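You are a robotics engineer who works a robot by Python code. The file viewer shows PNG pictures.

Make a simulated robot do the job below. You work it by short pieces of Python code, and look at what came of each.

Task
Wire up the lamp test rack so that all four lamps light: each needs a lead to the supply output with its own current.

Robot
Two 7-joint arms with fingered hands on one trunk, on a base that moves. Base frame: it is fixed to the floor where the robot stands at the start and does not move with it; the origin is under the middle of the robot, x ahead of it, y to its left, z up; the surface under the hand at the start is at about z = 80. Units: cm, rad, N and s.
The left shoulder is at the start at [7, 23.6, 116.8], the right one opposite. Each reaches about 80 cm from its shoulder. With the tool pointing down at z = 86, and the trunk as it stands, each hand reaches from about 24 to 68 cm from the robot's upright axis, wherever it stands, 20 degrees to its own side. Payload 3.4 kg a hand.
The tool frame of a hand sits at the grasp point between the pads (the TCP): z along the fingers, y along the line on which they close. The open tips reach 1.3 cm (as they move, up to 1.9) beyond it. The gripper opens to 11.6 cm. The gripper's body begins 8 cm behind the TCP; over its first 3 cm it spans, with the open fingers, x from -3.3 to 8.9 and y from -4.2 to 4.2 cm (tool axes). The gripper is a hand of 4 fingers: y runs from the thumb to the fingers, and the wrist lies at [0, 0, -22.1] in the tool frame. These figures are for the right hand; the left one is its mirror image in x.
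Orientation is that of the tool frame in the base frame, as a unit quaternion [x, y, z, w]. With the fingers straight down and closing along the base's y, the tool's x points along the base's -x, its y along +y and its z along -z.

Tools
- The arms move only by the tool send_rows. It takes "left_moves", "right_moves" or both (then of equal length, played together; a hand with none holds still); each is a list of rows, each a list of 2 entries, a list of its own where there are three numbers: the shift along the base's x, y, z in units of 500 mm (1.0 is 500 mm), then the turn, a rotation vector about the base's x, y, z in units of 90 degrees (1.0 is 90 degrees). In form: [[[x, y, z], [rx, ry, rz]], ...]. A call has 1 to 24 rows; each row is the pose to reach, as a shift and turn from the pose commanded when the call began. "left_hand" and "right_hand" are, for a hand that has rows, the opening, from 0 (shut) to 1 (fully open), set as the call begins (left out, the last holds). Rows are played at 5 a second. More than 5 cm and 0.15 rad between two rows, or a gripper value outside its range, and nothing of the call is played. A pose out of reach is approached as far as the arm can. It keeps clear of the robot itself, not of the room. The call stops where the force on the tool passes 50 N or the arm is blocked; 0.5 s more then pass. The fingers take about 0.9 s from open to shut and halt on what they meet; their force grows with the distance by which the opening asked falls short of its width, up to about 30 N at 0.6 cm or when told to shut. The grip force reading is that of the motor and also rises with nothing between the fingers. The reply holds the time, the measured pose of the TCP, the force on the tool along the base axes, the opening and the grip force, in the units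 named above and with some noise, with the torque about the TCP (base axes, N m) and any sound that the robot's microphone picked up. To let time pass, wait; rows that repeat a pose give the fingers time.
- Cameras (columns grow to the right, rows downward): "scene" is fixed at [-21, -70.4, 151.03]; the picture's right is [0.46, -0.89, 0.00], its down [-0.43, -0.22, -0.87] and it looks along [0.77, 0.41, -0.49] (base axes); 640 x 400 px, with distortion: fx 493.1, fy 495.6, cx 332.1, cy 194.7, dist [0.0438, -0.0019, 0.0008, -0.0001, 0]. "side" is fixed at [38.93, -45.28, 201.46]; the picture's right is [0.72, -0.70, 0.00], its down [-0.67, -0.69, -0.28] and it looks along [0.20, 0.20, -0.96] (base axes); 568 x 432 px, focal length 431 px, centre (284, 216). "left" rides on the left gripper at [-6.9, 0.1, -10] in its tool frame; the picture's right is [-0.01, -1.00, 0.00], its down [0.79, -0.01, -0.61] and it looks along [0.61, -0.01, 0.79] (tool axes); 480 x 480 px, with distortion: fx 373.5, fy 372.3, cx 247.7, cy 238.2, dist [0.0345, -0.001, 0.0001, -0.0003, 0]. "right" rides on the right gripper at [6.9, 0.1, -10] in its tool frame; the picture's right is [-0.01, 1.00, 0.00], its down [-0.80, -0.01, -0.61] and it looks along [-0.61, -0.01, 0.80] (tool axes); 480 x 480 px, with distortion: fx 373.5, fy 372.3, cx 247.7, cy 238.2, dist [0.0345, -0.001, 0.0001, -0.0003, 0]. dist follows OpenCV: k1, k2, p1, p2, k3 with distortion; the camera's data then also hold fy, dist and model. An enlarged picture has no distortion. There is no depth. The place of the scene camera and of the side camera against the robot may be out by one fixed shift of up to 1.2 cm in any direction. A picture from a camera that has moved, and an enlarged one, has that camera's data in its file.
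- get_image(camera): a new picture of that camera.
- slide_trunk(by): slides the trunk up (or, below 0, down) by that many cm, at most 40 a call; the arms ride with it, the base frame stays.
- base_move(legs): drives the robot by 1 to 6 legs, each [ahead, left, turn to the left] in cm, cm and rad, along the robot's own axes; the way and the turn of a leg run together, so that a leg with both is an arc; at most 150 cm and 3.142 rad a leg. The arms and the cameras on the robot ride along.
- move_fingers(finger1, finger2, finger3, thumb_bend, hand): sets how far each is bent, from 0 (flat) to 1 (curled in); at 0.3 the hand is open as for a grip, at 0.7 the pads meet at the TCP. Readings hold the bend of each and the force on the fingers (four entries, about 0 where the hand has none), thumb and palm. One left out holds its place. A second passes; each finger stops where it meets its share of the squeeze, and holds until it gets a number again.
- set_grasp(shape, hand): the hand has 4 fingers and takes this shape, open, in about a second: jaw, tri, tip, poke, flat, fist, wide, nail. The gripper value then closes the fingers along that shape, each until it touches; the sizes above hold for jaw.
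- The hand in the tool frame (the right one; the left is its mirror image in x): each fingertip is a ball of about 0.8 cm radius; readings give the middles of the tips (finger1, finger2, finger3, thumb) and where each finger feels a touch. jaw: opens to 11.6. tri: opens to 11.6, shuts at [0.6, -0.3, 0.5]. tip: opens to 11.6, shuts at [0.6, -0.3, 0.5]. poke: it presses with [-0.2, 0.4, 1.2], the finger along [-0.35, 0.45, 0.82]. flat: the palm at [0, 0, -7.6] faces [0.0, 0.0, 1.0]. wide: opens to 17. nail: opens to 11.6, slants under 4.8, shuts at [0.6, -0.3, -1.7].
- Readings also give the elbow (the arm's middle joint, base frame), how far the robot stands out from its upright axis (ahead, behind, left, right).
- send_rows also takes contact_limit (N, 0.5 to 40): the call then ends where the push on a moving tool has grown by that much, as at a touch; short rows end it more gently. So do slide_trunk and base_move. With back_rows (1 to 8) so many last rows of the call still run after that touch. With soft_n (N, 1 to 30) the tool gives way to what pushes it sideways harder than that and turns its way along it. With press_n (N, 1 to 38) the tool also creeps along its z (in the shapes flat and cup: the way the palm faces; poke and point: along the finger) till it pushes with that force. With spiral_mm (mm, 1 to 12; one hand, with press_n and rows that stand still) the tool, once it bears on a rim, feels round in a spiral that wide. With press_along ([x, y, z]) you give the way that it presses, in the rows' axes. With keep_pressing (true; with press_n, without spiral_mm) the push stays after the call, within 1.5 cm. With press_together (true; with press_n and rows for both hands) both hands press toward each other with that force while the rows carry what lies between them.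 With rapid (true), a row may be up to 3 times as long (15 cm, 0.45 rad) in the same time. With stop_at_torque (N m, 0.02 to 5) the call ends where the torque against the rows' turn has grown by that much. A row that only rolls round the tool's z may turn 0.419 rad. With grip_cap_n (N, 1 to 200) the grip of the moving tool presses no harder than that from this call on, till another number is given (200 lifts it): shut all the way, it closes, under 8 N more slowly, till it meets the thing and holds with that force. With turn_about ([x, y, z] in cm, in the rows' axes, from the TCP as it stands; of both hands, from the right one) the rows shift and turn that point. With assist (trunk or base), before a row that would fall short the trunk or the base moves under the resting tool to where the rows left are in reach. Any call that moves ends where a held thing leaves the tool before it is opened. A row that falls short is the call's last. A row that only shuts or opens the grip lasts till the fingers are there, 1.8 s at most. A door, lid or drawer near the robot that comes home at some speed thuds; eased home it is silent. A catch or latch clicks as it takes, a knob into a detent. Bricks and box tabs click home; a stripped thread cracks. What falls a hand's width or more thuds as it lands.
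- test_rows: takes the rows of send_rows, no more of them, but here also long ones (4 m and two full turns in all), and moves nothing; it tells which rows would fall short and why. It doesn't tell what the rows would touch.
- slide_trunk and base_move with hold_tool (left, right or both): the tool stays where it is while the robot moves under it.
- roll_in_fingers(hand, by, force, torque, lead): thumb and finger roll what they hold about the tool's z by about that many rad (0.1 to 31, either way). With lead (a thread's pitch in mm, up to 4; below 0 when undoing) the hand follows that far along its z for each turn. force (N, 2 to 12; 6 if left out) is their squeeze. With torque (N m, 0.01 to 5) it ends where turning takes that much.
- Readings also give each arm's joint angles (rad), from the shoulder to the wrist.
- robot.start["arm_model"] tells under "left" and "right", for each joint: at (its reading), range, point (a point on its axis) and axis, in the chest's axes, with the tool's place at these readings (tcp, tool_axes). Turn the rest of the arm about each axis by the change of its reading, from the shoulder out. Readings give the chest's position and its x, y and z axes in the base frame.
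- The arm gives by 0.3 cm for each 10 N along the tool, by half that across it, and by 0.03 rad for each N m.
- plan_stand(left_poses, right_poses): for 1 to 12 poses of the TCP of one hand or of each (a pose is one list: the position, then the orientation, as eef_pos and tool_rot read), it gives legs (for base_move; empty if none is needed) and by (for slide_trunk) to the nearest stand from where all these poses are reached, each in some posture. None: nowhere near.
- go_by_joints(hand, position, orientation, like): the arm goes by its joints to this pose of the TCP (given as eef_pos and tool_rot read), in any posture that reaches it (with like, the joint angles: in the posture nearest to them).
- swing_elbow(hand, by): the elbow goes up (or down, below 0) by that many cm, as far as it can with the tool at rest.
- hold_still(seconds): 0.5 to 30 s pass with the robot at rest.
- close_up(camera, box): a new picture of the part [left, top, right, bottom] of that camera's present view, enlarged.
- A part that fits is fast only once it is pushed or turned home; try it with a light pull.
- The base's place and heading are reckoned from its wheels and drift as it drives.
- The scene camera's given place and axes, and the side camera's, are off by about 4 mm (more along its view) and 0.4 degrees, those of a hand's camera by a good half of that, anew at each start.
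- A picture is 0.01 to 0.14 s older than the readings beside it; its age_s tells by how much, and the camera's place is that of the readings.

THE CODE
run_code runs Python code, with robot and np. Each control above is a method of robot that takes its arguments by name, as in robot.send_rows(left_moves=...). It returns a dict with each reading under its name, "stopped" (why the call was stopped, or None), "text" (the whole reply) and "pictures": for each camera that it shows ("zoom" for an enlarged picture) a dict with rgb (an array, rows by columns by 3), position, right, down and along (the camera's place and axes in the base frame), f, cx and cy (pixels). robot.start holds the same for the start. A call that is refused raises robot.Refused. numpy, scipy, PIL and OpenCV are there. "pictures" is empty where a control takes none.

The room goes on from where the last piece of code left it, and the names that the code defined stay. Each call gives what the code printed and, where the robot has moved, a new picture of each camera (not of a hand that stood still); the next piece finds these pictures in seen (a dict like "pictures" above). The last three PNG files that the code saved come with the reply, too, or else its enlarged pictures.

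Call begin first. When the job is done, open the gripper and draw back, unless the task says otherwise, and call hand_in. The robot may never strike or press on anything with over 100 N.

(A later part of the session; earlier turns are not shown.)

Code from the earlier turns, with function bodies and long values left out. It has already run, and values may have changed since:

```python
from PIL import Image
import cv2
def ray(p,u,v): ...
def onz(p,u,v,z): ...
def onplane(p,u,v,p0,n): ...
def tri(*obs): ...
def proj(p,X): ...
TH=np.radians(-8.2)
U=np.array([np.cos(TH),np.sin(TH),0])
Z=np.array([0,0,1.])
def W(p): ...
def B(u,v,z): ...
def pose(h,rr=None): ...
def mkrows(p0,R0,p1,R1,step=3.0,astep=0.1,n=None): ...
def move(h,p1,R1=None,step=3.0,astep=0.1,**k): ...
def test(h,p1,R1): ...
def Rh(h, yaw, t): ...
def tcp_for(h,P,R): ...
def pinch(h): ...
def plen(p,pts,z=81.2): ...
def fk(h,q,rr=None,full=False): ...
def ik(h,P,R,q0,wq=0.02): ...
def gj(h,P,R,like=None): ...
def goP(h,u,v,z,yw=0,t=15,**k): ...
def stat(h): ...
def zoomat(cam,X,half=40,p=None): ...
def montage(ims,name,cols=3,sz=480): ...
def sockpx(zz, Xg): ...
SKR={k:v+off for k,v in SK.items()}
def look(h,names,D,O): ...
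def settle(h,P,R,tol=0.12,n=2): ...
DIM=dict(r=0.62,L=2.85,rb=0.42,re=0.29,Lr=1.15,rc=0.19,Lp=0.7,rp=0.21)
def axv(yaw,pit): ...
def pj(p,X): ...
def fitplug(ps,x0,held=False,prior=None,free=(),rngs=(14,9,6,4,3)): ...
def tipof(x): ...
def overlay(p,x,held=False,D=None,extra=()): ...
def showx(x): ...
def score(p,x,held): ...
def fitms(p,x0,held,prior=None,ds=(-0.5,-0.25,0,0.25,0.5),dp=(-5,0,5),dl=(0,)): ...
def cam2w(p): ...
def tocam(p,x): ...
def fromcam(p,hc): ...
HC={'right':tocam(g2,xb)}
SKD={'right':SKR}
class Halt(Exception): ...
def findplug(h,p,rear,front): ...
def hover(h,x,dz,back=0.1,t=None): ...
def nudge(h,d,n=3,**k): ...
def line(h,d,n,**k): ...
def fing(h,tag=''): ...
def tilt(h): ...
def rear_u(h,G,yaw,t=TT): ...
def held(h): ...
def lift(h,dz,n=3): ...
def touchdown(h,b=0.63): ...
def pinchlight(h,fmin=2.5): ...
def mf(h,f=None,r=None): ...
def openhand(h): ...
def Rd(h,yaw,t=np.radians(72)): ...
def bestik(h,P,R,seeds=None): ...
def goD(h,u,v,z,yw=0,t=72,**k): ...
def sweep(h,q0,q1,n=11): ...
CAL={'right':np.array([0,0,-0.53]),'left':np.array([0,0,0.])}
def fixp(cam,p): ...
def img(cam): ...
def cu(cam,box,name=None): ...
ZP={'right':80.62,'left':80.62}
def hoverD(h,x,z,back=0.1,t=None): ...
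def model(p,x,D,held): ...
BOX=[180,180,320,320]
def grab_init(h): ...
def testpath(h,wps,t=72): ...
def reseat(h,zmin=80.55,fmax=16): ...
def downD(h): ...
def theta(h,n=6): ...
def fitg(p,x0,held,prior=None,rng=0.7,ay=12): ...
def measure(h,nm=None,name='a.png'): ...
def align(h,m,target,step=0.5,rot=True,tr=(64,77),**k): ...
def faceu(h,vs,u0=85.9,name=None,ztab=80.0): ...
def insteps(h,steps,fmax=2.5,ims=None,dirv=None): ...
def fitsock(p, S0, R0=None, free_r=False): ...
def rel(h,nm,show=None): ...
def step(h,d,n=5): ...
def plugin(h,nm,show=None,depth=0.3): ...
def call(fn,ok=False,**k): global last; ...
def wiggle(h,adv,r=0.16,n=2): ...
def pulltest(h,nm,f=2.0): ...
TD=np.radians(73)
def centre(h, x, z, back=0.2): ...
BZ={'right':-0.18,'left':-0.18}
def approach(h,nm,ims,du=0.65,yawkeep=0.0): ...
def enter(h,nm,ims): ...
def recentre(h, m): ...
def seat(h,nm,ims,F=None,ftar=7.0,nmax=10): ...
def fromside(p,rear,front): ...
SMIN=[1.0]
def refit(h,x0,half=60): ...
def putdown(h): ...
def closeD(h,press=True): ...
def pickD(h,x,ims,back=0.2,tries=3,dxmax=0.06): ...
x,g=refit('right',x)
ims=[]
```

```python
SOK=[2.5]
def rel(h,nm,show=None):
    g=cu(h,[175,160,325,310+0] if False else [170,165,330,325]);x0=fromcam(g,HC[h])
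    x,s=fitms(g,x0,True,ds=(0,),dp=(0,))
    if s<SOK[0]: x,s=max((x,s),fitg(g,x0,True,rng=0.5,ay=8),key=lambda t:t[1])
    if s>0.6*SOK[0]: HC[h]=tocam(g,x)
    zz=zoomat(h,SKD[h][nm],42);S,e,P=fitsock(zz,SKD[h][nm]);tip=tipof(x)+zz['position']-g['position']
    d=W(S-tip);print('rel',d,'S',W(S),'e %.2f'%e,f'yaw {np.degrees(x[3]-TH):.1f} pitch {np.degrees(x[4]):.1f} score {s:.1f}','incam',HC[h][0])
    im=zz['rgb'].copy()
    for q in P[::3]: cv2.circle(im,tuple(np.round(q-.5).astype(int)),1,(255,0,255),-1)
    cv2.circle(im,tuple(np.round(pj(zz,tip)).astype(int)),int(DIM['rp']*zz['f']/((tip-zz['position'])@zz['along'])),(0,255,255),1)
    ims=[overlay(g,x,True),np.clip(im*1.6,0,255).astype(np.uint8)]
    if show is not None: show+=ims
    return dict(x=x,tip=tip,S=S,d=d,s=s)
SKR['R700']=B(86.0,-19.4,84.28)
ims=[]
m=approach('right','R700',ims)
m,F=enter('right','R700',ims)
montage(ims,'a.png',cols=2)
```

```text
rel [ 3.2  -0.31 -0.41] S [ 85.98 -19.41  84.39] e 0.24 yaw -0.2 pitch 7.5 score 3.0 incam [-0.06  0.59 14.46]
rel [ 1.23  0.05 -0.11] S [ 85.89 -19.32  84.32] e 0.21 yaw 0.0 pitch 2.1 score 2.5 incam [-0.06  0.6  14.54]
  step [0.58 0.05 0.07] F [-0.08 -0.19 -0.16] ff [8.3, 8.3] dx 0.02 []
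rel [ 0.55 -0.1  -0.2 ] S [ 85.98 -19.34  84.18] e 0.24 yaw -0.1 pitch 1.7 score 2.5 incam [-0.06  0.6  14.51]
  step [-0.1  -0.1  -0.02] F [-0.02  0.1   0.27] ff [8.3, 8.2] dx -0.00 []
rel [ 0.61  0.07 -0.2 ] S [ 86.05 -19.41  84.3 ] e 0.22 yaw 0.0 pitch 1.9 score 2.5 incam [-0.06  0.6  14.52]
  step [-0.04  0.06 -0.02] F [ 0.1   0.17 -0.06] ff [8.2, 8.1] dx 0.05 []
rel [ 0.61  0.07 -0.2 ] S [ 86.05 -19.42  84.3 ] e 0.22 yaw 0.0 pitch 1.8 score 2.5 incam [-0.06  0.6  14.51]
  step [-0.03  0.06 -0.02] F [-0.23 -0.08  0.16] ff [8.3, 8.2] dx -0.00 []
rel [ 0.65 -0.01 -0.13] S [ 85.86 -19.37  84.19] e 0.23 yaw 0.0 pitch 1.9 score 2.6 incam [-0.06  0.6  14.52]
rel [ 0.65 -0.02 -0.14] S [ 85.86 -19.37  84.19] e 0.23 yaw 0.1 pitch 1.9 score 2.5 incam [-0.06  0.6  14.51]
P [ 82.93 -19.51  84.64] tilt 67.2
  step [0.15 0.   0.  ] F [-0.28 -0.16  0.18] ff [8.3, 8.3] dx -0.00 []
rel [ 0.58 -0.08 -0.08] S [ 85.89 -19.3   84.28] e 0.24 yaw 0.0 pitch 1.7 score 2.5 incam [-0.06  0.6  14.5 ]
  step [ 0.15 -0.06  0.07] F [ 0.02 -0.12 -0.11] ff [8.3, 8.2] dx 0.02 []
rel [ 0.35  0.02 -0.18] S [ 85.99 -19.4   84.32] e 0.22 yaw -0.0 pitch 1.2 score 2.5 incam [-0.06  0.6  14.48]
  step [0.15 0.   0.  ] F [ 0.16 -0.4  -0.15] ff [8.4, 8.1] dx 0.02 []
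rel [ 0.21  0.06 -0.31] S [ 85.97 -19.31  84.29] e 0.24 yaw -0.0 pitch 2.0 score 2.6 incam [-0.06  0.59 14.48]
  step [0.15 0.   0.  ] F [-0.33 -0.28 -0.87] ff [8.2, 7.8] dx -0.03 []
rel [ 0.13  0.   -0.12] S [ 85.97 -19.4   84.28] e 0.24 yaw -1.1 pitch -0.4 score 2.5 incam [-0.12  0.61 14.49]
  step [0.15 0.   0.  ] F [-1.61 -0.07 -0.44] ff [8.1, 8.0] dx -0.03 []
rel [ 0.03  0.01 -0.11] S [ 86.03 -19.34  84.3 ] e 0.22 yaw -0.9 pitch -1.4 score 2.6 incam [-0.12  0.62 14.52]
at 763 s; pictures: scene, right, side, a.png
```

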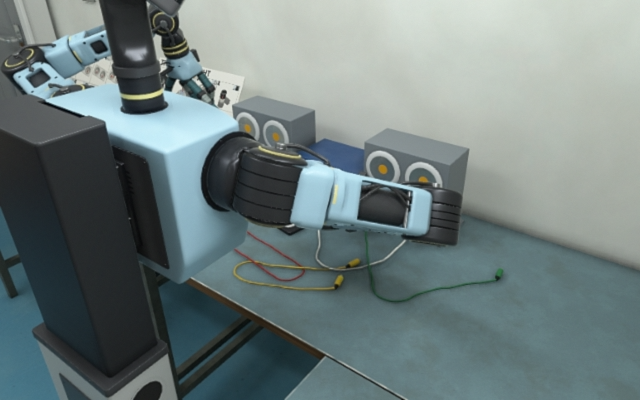

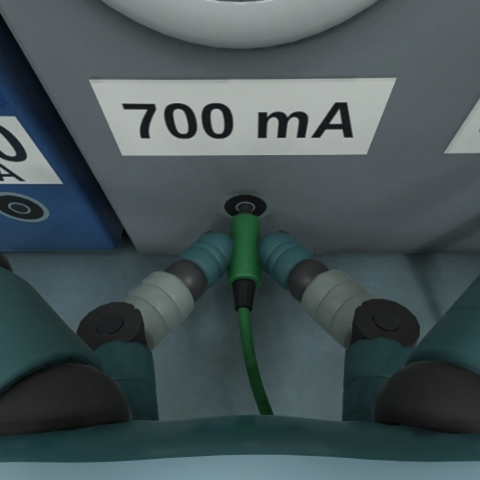

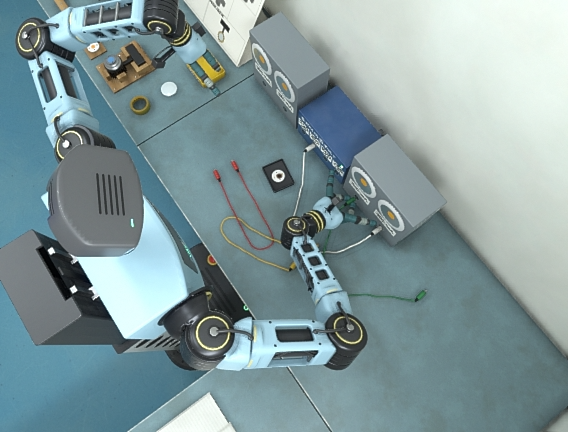

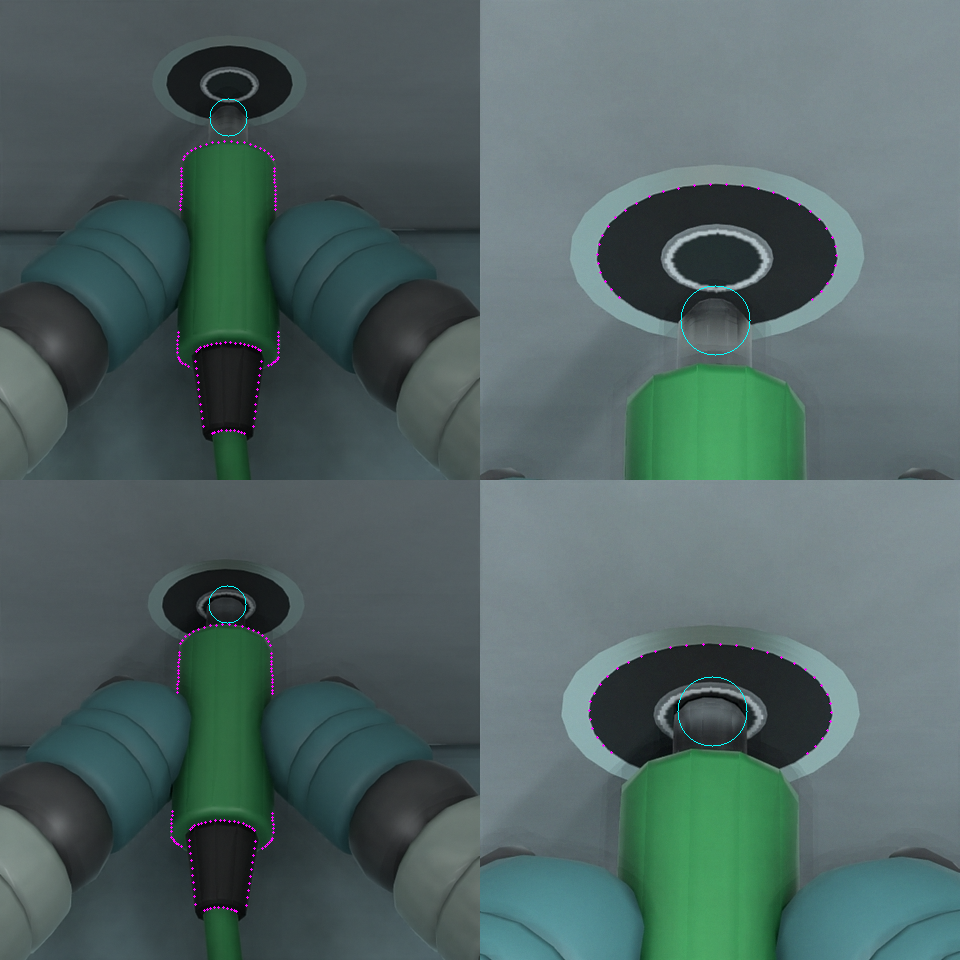

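```python
def finish(h,nm,ims):
    F=wiggle(h,0.1,r=0.1,n=1);m=rel(h,nm)
    pulltest(h,nm,1.5)
    mf(h,0.62)
    line(h,-U*3.5+Z*2.0,5,ok=True)
    if W(pinch(h))[0]>82: line(h,-U*3+Z*1.5,5,ok=True)
    call('hold_still',seconds=1)
    return plugin(h,nm,ims,depth=0.8)
ims=[]
F=step('right',recentre('right',m))
m,ok=seat('right','R700',ims,F,ftar=7.3)
if ok: q=finish('right','R700',ims)
montage(ims,'a.png',cols=2)
```

```text
step [ 0.   -0.07 -0.15] F [-1.   -0.06  0.46] ff [8.0, 8.2] dx -0.00 []
  wiggle 0.22 F [-2.62 -0.09  0.39] ff [8.4, 8.6] dx -0.00
rel [-0.08  0.01 -0.17] S [ 85.99 -19.35  84.32] e 0.22 yaw 0.4 pitch 1.9 score 2.7 incam [-0.12  0.63 14.39]
  wiggle 0.22 F [-2.81  0.22 -0.5 ] ff [6.5, 5.7] dx 0.02
rel [-0.19  0.   -0.19] S [ 85.94 -19.25  84.27] e 0.21 yaw -5.0 pitch 3.5 score 2.7 incam [-0.36  0.69 14.32]
  step [ 0.   -0.2   0.07] F [-2.27  1.94 -0.39] ff [4.4, 5.7] dx -0.04 []
  wiggle 0.22 F [-3.95  0.29 -0.85] ff [6.6, 6.7] dx -0.04
rel [-0.28  0.01 -0.18] S [ 85.91 -19.33  84.2 ] e 0.22 yaw -2.7 pitch 1.5 score 2.8 incam [-0.38  0.75 14.35]
  step [ 0.   -0.15 -0.02] F [-3.58  1.48  0.  ] ff [5.8, 7.4] dx 0.04 []
  wiggle 0.19 F [-6.38  0.18 -0.17] ff [6.7, 6.9] dx 0.02
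rel [-0.32  0.01 -0.2 ] S [ 85.9  -19.44  84.24] e 0.19 yaw -1.4 pitch 3.6 score 2.8 incam [-0.46  0.87 14.3 ]
  step [ 0.   -0.09  0.07] F [-5.13  1.29 -0.88] ff [6.0, 7.2] dx 0.00 []
  wiggle 0.11 F [-5.37  1.19 -0.38] ff [5.9, 7.3] dx 0.02
rel [-0.37  0.01 -0.21] S [ 86.02 -19.37  84.18] e 0.23 yaw 0.1 pitch 1.8 score 2.7 incam [-0.5   0.91 14.29]
  wiggle 0.10 F [-4.94  1.48 -0.35] ff [5.8, 7.3] dx 0.03
rel [-0.42  0.01 -0.27] S [ 85.99 -19.37  84.24] e 0.21 yaw 0.5 pitch 2.6 score 2.7 incam [-0.51  0.93 14.23]
  wiggle 0.12 F [-4.92  1.14  0.22] ff [5.8, 7.3] dx 0.06
rel [-0.55  0.01 -0.23] S [ 85.85 -19.38  84.25] e 0.24 yaw -0.1 pitch 2.4 score 2.9 incam [-0.52  1.   14.26]
SOUND ['heard: snap']
  wiggle 0.12 F [-4.63  1.47 -0.1 ] ff [5.9, 7.3] dx 0.06
rel [-0.65  0.02 -0.2 ] S [ 85.98 -19.34  84.33] e 0.22 yaw -0.5 pitch 2.8 score 2.7 incam [-0.52  1.03 14.26]
rel [-0.65  0.02 -0.2 ] S [ 85.98 -19.34  84.33] e 0.22 yaw -0.5 pitch 2.8 score 2.8 incam [-0.52  1.03 14.26]
snapped True
  wiggle 0.10 F [-5.02  1.19 -0.7 ] ff [6.1, 8.4] dx -0.00
rel [-0.7   0.02 -0.16] S [ 85.99 -19.34  84.33] e 0.19 yaw -0.7 pitch 2.4 score 2.7 incam [-0.52  1.04 14.31]
  step [-0.15  0.    0.  ] F [-3.05  1.11 -0.69] ff [5.4, 7.0] dx 0.06 []
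  step [-0.15  0.    0.  ] F [-0.42  1.28 -0.43] ff [5.2, 6.5] dx 0.02 []
  step [-0.08  0.    0.  ] F [1.13 1.54 0.56] ff [5.1, 6.5] dx 0.08 []
  step [-0.08  0.    0.  ] F [0.76 1.28 0.77] ff [5.1, 6.5] dx -0.01 []
  step [-0.08  0.    0.  ] F [3.42 1.23 0.78] ff [4.6, 5.8] dx 0.02 []
rel [-0.65  0.   -0.22] S [ 86.01 -19.37  84.2 ] e 0.24 yaw 0.5 pitch 3.4 score 2.9 incam [-0.5   0.92 14.31]
  step [0.12 0.   0.  ] F [ 2.86  1.43 -0.34] ff [4.4, 6.0] dx 0.08 []
  step [0.12 0.   0.  ] F [-0.23  1.86 -0.84] ff [4.6, 6.7] dx 0.06 []
  step [0.12 0.   0.  ] F [-3.83  2.08  0.51] ff [5.3, 7.9] dx 0.06 []
  step [-0.06  0.    0.  ] F [-3.11  1.98  0.74] ff [5.3, 7.5] dx 0.03 []
plug C [ 84.51 -19.31  84.07] yaw 2.1 pitch 4.7 score 3.0 S [ 86.03 -19.23  84.17] rel [-0.76 -0.01 -0.09] gap -0.05
at 817 s; pictures: scene, right, side, a.png
```

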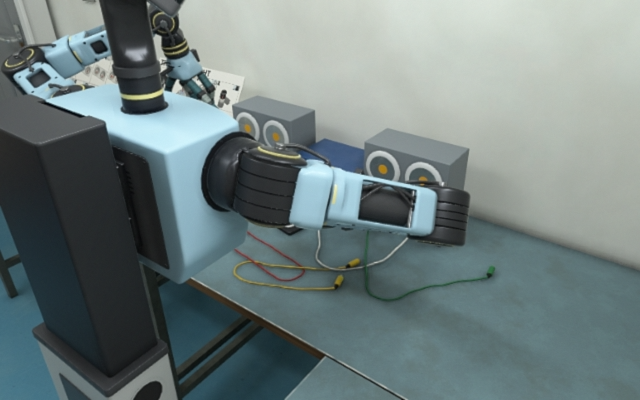

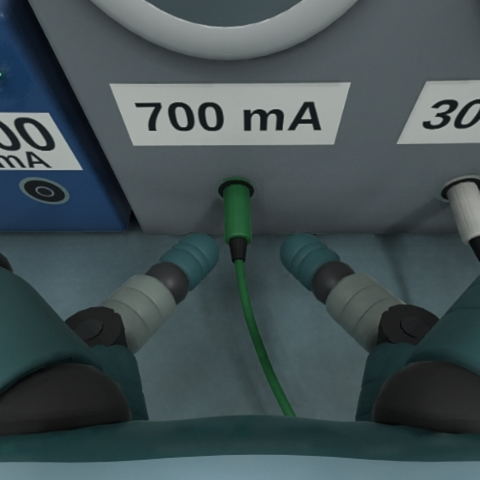

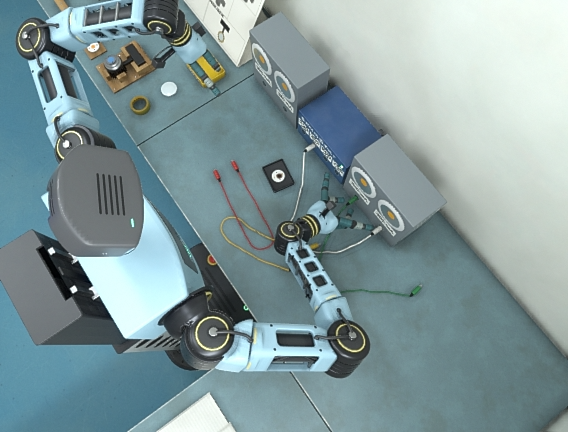

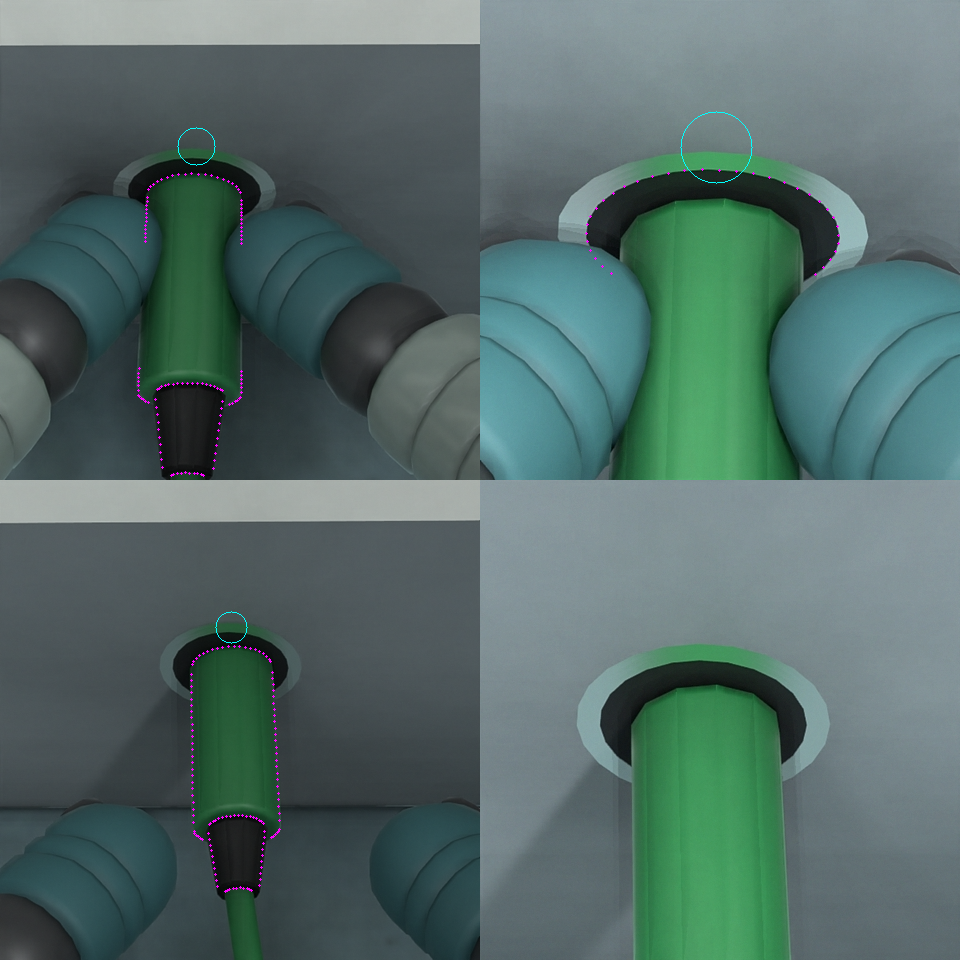

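```python
goD('right',75,-22,91,3,t=70,step=1.5)
sd1=cu('side',[370,260,450,321],'b.png')
goD('right',76,-46,91,8,t=72,step=1.5);stat('right')
p=img('right');Image.fromarray(p['rgb']).resize((960,960)).save('a.png')
```

```text
right P [ 75.87 -46.22  91.  ] q [1.246, 1.747, -1.922, 2.14, -0.972, -0.41, -2.368] F [0.2, 0.6, 0.0] elbow [ 32.26 -58.18 117.44] chest z 117.87
at 823 s; pictures: scene, right, side, b.png, a.png
```

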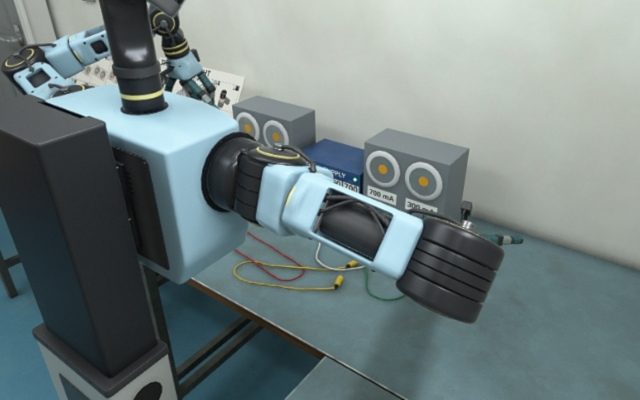

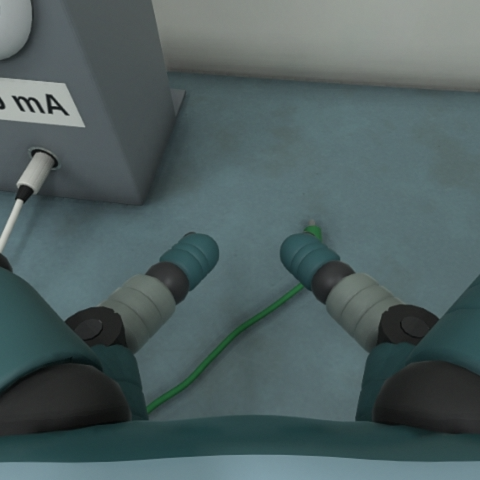

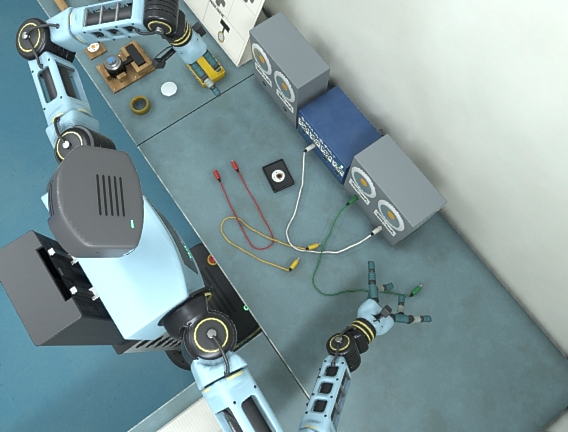

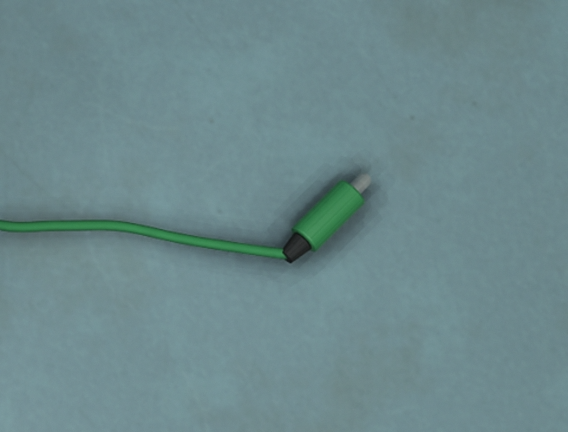

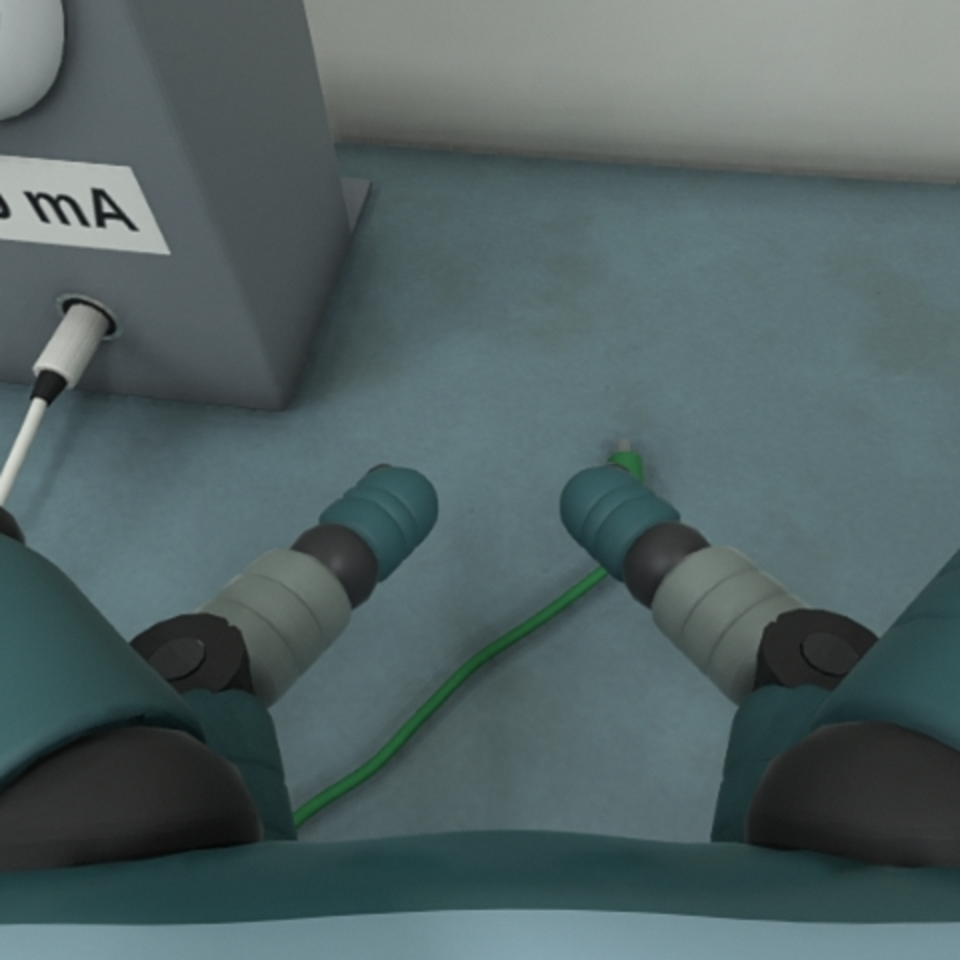

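```python
x=fromside(sd1,(304,240),(355,190));print(showx(x))
hoverD('right',x,85);x,g=refit('right',x)
ims=[];pickD('right',x,ims,back=0.4)
montage(ims,'a.png',cols=2)
```

```text
C [ 83.47 -49.57  80.62] yaw 6.0 pitch 0.0
on table C [ 83.25 -49.76  80.63] yaw 6.2 pitch 0.9 score 1.93
on table C [ 83.2  -49.73  80.63] yaw 6.3 pitch 0.4 score 1.82
on table C [ 83.31 -49.71  80.48] yaw 6.6 pitch 0.7 score 1.81
on table C [ 83.25 -49.65  80.56] yaw 6.5 pitch 1.0 score 1.86
STOPPED send_rows stopped in row 7 (right hand): the force on the tool changed by as muc
down P [ 82.96 -49.67  80.66] F [-0.46 -0.18  1.62] ff [0.0, 0.8, 0.4, 0.0] tips [[1.88, 9.21, -1.06], [-1.9, 1.78, 0.41], [-1.94, -1.7, 0.44], [1.89, -9.16, -1.09]] touch [None, [-2.52, 1.7, 0.71], [-2.64, -1.75, 0.61], None]
closed P [ 82.94 -49.76  80.79] F [-0.53 -0.53  2.45] ff [0.0, 2.0, 4.6, 0.1] tips [[1.88, 9.21, -1.06], [-1.91, 1.02, 0.48], [-1.92, -1.5, 0.71], [1.89, -9.16, -1.09]] touch [None, [-2.01, 0.39, 0.63], [-2.21, -1.39, 1.09], None]
contact below tips by 0.07 (7 deg) z 0.66 ff [3.4, 3.5]
on table C [ 83.27 -49.26  80.58] yaw 1.4 pitch 0.9 score 2.0
on table C [ 83.36 -49.28  80.46] yaw 1.5 pitch 1.0 score 1.83
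STOPPED send_rows stopped in row 7 (right hand): the force on the tool changed by as muc
down P [ 82.92 -49.13  80.68] F [ 0.09 -0.42  1.13] ff [0.1, 0.5, 0.7, 0.0] tips [[1.88, 9.21, -1.06], [-1.81, 1.8, 0.38], [-1.91, -1.82, 0.52], [1.89, -9.16, -1.09]] touch [None, [-2.6, 1.87, 0.65], [-2.47, -1.74, 0.78], None]
closed P [ 82.89 -49.13  80.75] F [-1.07  0.06  4.57] ff [0.0, 3.6, 2.4, 0.1] tips [[1.88, 9.21, -1.06], [-1.98, 1.88, 0.67], [-1.91, -1.26, 0.66], [1.89, -9.16, -1.09]] touch [None, [-2.42, 2.02, 1.55], [-2.38, -1.3, 1.33], None]
STOPPED send_rows stopped in row 4 (right hand): the held thing left the tool; the comma
on table C [ 83.35 -49.44  80.52] yaw 1.3 pitch 0.8 score 1.88
on table C [ 83.43 -49.52  80.38] yaw 1.6 pitch 2.0 score 1.89
on table C [ 83.53 -49.52  80.41] yaw 1.5 pitch 2.2 score 1.93
STOPPED send_rows stopped in row 7 (right hand): the force on the tool changed by as muc
down P [ 83.09 -49.53  80.68] F [-0.44 -0.22  1.94] ff [0.0, 2.1, 0.6, 0.0] tips [[1.88, 9.21, -1.06], [-1.95, 1.75, 0.64], [-1.91, -1.8, 0.5], [1.89, -9.16, -1.09]] touch [None, [-2.43, 1.85, 1.34], [-2.46, -1.94, 0.91], None]
closed P [ 83.23 -49.61  80.61] F [-0.51  0.13  3.28] ff [0.0, 4.3, 4.2, 0.0] tips [[1.88, 9.21, -1.06], [-1.9, 1.39, 0.54], [-1.9, -1.18, 0.44], [1.89, -9.16, -1.09]] touch [None, [-2.18, 0.96, 0.84], [-2.14, -0.77, 0.79], None]
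contact below tips by -0.01 (-1 deg) z 0.54 ff [5.4, 5.3]
init C [ 83.37 -49.94  81.46] yaw 2.1 pitch -0.6 1.62 (array([ 0.4 ,  0.38, 14.31]), array([-0.02, -0.81,  0.59])) C-tips [ 0.19  0.11 -0.08]
right P [ 83.11 -49.65  81.49] q [1.127, 1.304, -1.988, 1.635, -1.07, -0.642, -2.07] F [0.6, -0.3, -0.4] elbow [ 42.73 -56.23 112.9 ] chest z 118.06
at 874 s; pictures: scene, right, side, a.png
```

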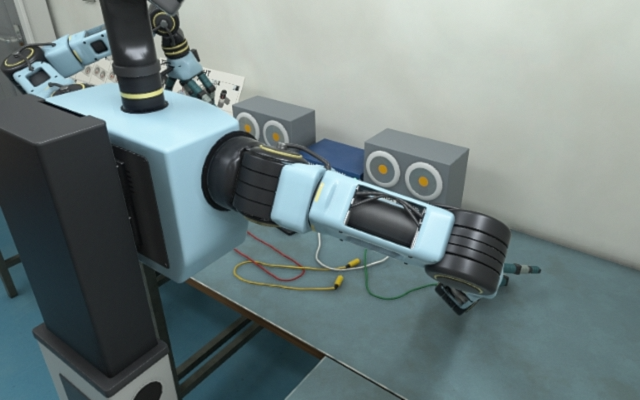

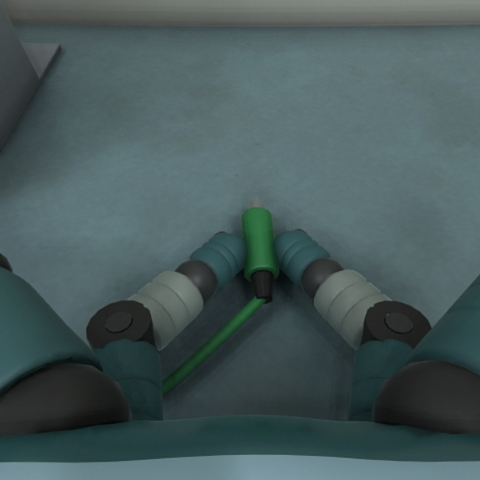

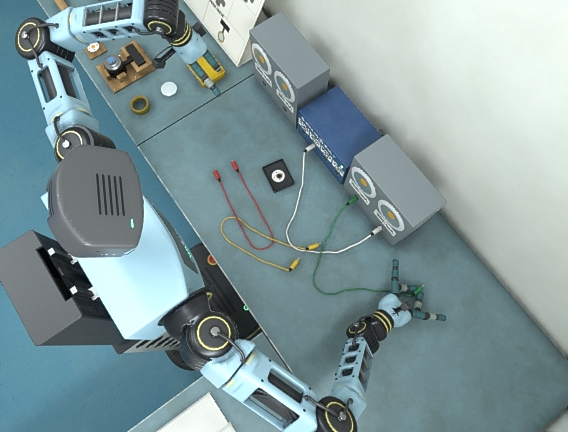

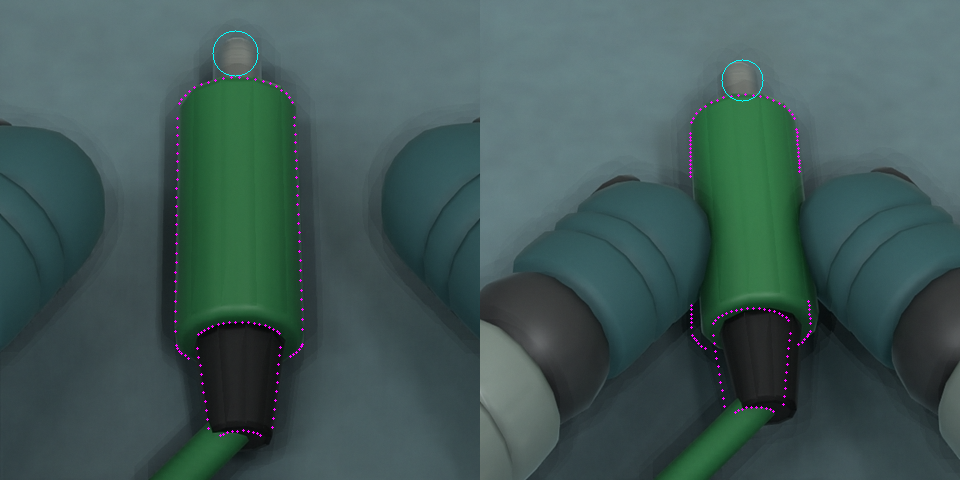

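```python
print(SKR,SKD.keys(),CAL,HC if 'HC' in globals() else None)
stat('right'); stat('left')
```

```text
{'R300': array([ 80.8 , -42.26,  84.28]), 'R700': array([ 82.35, -31.47,  84.28]), 'S700': array([ 83.73, -21.95,  84.28]), 'S500': array([ 84.5 , -16.59,  84.28]), 'S300': array([ 85.25, -11.35,  84.28]), 'S150': array([86.01, -6.08, 84.28]), 'L150': array([87.28,  2.72, 84.28]), 'L500': array([88.83, 13.5 , 84.28])} dict_keys(['right']) {'right': array([ 0.  ,  0.  , -0.53]), 'left': array([0., 0., 0.])} {'right': (array([ 0.4 ,  0.38, 14.31]), array([-0.02, -0.81,  0.59]))}
right P [ 83.11 -49.65  81.49] q [1.127, 1.304, -1.988, 1.635, -1.07, -0.642, -2.07] F [0.6, -0.3, -0.4] elbow [ 42.73 -56.23 112.9 ] chest z 118.06
left P [ 70.9   26.11 109.1 ] q [1.862, 1.463, -1.445, 2.152, -1.484, 1.7, 2.271] F [-0.7, -0.3, -0.6] elbow [ 40.07  43.22 119.96] chest z 118.06
at 874 s; pictures: none, as the robot has not moved
```

```python
print(TD,DIM,BZ,ZP,SOK,SMIN,BOX)
ims=[img(c)['rgb'] for c in ['scene','side','right']]
montage(ims,'a.png',cols=3)
```

```text
1.2740903539558606 {'r': np.float64(0.630477361970704), 'L': np.float64(2.7391028913449498), 'rb': np.float64(0.4228948381593016), 're': np.float64(0.2909094439878031), 'Lr': np.float64(1.0235751728823739), 'rc': np.float64(0.21125493732491996), 'Lp': 0.79, 'rp': 0.26} {'right': -0.18, 'left': -0.18} {'right': 80.62, 'left': 80.62} [2.5] [1.0] [180, 180, 320, 320]
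at 874 s; pictures: a.png
```

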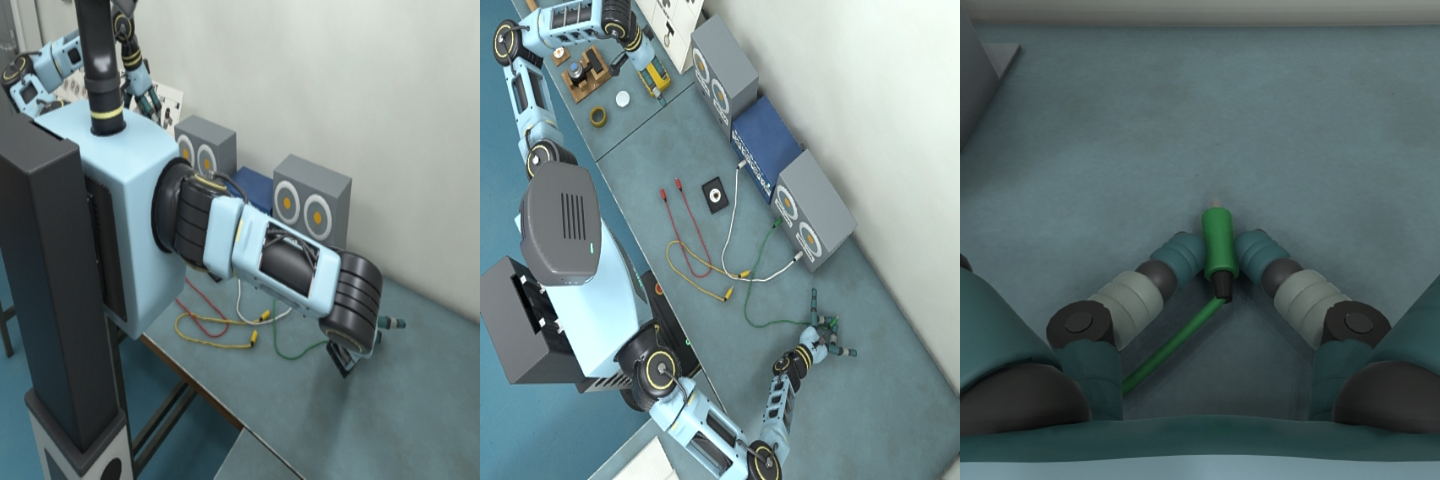

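```python
h='right'
m=measure(h,None)
cu('side',[180,120,460,340],'b.png')
testpath(h,[(80,-49.6,88,0),(75,-40,89,0),(75,-25,89,0),(75,-9.8,89,0),(80.5,-9.8,84.7,0),(83.5,-9.8,84.6,0)])
```

```text
C [ 83.57 -49.99  81.2 ] yaw 4.6 pitch 1.6 tip [ 85.86 -49.81  81.27] score 2.22 incam [ 0.46  0.37 14.63] [-0.06 -0.83  0.56]
every row is in reach
right fingertips at the last pose, as now bent (base frame): [[79.5, -30.5, 88.8], [81.1, -23.1, 84.7], [81.4, -20.7, 84.7], [82.2, -12.3, 88.8]]
at 874 s; pictures: scene, side, a.png, b.png
```

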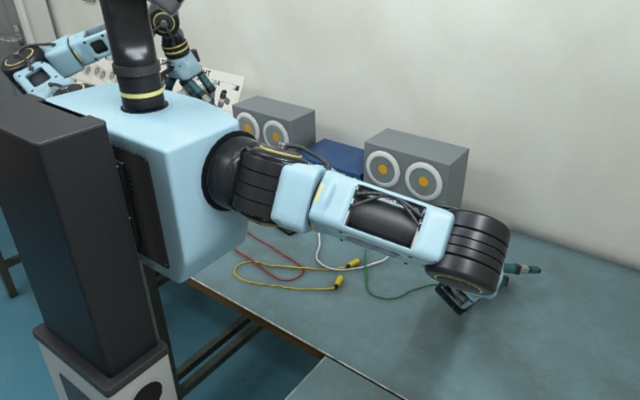

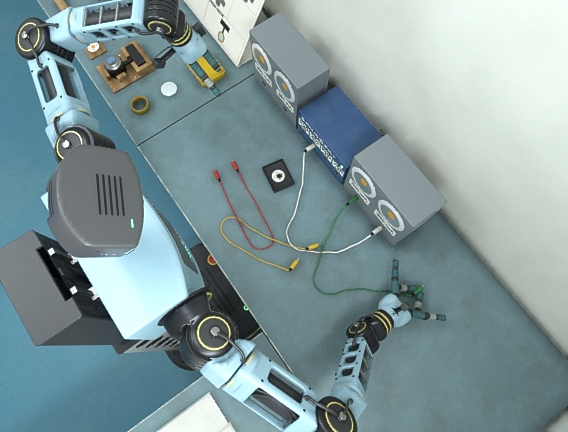

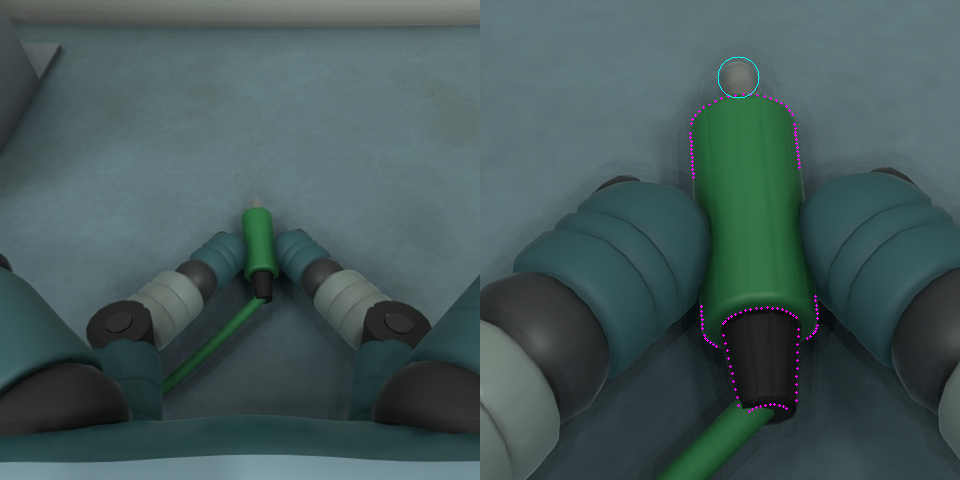

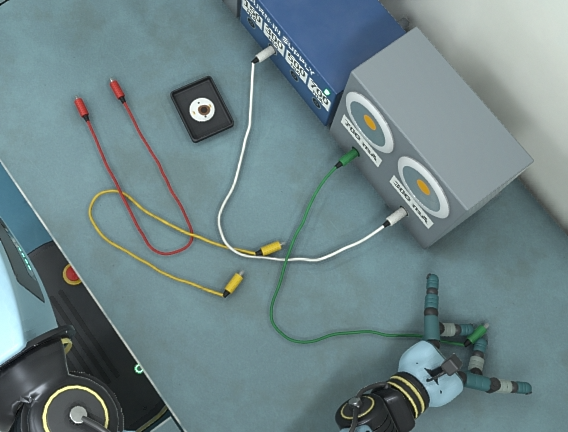

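```python
lift(h,4.0,5)
goD(h,77,-47,89.5,0,t=73,step=0.9,astep=0.05,ok=True);fing(h);stat(h)
goD(h,77,-30,90,0,t=73,step=0.9,astep=0.05,ok=True);fing(h);stat(h)
theta(h,2)
cu('side',[180,120,460,340],'b.png')
```

```text
P [ 77.13 -47.05  89.56] F [ 0.41 -0.04 -0.5 ] ff [0.0, 5.3, 5.2, 0.0] tips [[1.88, 9.21, -1.06], [-1.82, 1.54, 0.6], [-1.85, -0.73, 0.49], [1.89, -9.16, -1.09]] touch [None, [-1.9, 1.03, 0.58], [-1.86, -0.14, 0.51], None]
right P [ 77.13 -47.05  89.56] q [1.189, 1.637, -1.927, 2.11, -0.812, -0.634, -2.459] F [0.4, -0.1, -0.5] elbow [ 34.64 -58.5  116.94] chest z 118.07
 P [ 76.97 -29.8   89.89] F [0.21 0.64 0.5 ] ff [0.1, 5.2, 5.4, 0.1] tips [[1.88, 9.21, -1.06], [-1.82, 1.54, 0.6], [-1.85, -0.73, 0.49], [1.89, -9.16, -1.09]] touch [None, [-1.92, 1.08, 0.56], [-1.95, -0.17, 0.46], None]
right P [ 76.97 -29.8   89.89] q [1.159, 1.182, -1.927, 2.293, -0.482, -1.197, -2.803] F [0.3, 0.6, 0.5] elbow [ 45.61 -55.   112.41] chest z 118.27
contact below tips by 0.00 (0 deg) z 0.53 ff [5.2, 5.3]
at 883 s; pictures: scene, right, side, b.png
```

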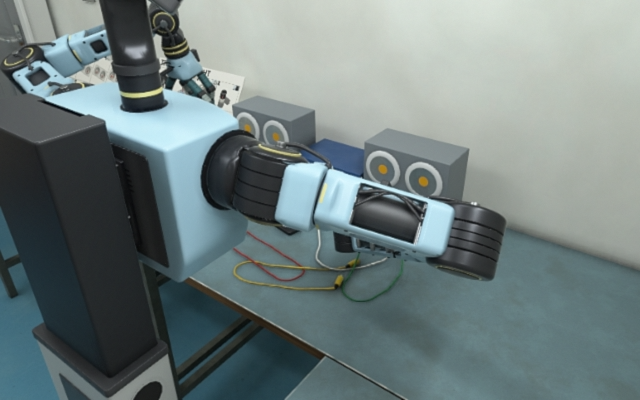

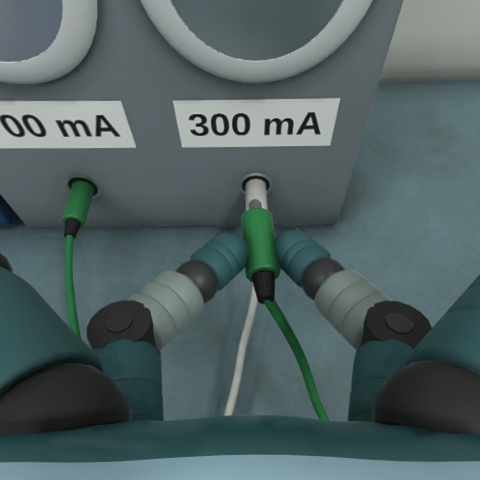

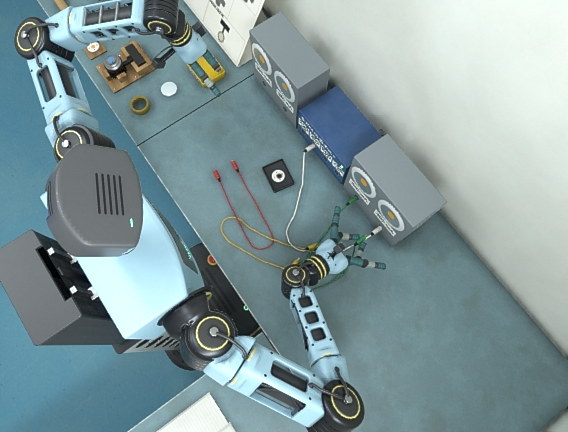

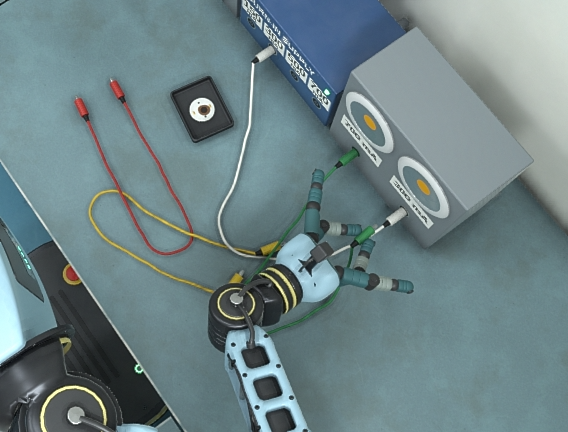

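```python
call('swing_elbow',hand=h,by=6,ok=True);stat(h)
goD(h,79,-19,90,0,t=73,step=0.9,astep=0.05,ok=True);fing(h);stat(h)
goD(h,79.5,-10.5,89,0,t=73,step=0.7,astep=0.05,ok=True);fing(h);stat(h)
theta(h,2)
cu('side',[180,120,460,340],'b.png')
```

```text
right P [ 77.01 -29.89  89.88] q [1.681, 0.983, -2.51, 2.281, -0.405, -1.312, -2.531] F [0.0, 0.7, -0.5] elbow [ 50.89 -52.49 118.09] chest z 118.64
 P [ 78.98 -18.86  90.15] F [ 0.24 -0.27 -0.1 ] ff [0.0, 5.1, 5.1, 0.0] tips [[1.88, 9.21, -1.06], [-1.82, 1.54, 0.6], [-1.85, -0.73, 0.49], [1.89, -9.16, -1.09]] touch [None, [-1.94, 1.11, 0.65], [-1.84, -0.22, 0.44], None]
right P [ 78.98 -18.86  90.15] q [1.452, 0.634, -2.182, 2.136, -0.197, -1.503, -2.639] F [0.2, -0.3, -0.1] elbow [ 56.93 -44.87 114.28] chest z 118.62
 P [ 79.5  -10.54  88.92] F [ 0.   -0.71 -1.2 ] ff [0.0, 5.1, 5.2, 0.1] tips [[1.88, 9.21, -1.06], [-1.82, 1.54, 0.6], [-1.85, -0.73, 0.49], [1.89, -9.16, -1.09]] touch [None, [-2.0, 1.13, 0.57], [-1.86, -0.18, 0.47], None]
right P [ 79.5  -10.54  88.92] q [1.349, 0.34, -2.07, 1.925, -0.096, -1.592, -2.672] F [-0.1, -0.7, -1.2] elbow [ 60.02 -38.08 111.56] chest z 118.62
contact below tips by 0.06 (6 deg) z 0.57 ff [5.1, 5.2]
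at 892 s; pictures: scene, right, side, b.png
```

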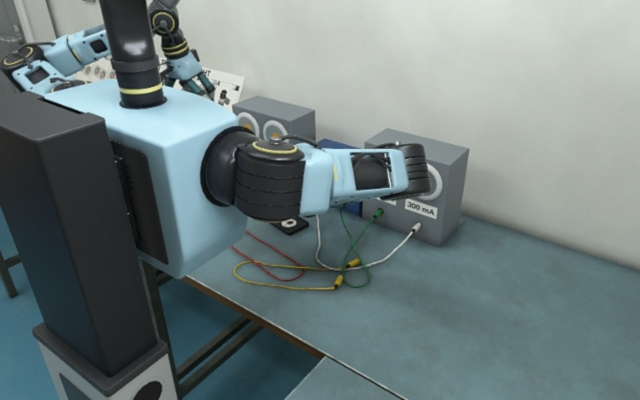

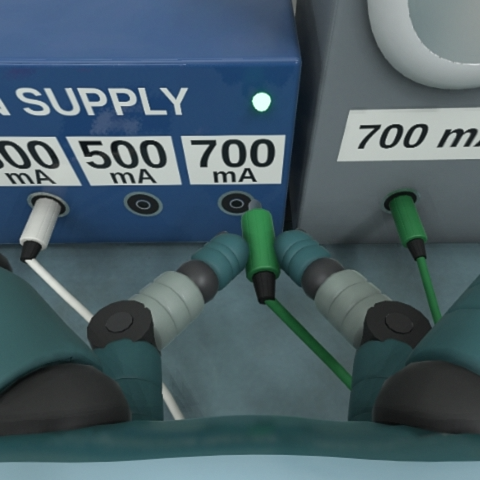

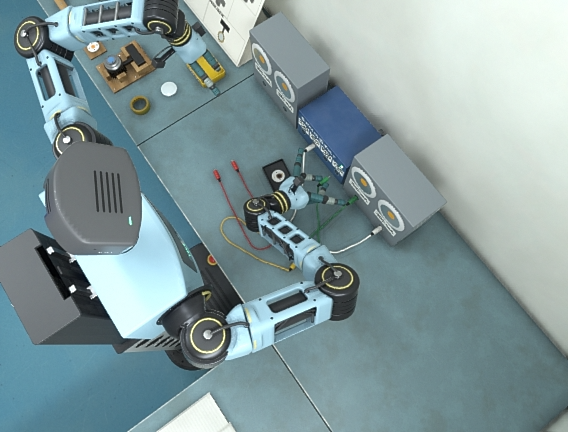

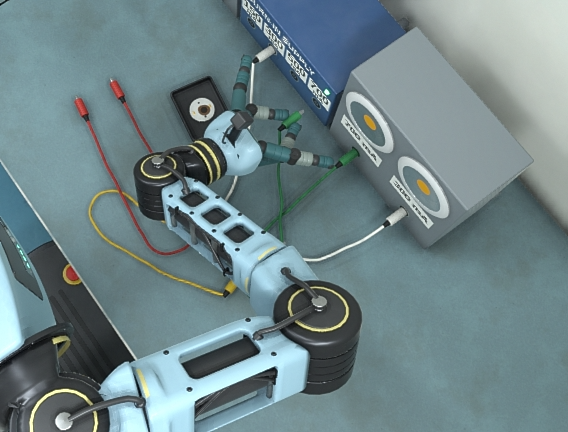

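```python
goD(h,81,-9.6,84.7,0,t=73,step=0.6,astep=0.05,ok=True);fing(h);stat(h)
theta(h,3)
m=measure(h,'S700')
```

```text
P [80.9  -9.75 84.72] F [ 0.62 -0.11 -0.9 ] ff [0.0, 5.1, 5.2, 0.0] tips [[1.88, 9.21, -1.06], [-1.82, 1.54, 0.6], [-1.85, -0.73, 0.49], [1.89, -9.16, -1.09]] touch [None, [-2.06, 1.08, 0.5], [-1.91, -0.18, 0.46], None]
right P [80.9  -9.75 84.72] q [1.269, 0.267, -2.101, 1.745, -0.145, -1.515, -2.62] F [0.6, -0.2, -0.9] elbow [ 59.56 -35.62 109.25] chest z 118.62
contact below tips by 0.04 (4 deg) z 0.55 ff [5.2, 5.2]
C [ 81.26 -10.09  84.44] yaw 4.8 pitch 1.3 tip [83.54 -9.9  84.49] score 2.64 incam [ 0.49  0.4  14.6 ] [-0.08 -0.82  0.56]
socket seen [86.   -9.91 84.27] dia 1.78
socket - tip [ 2.46 -0.01 -0.22]
at 896 s; pictures: scene, right, side, a.png
```

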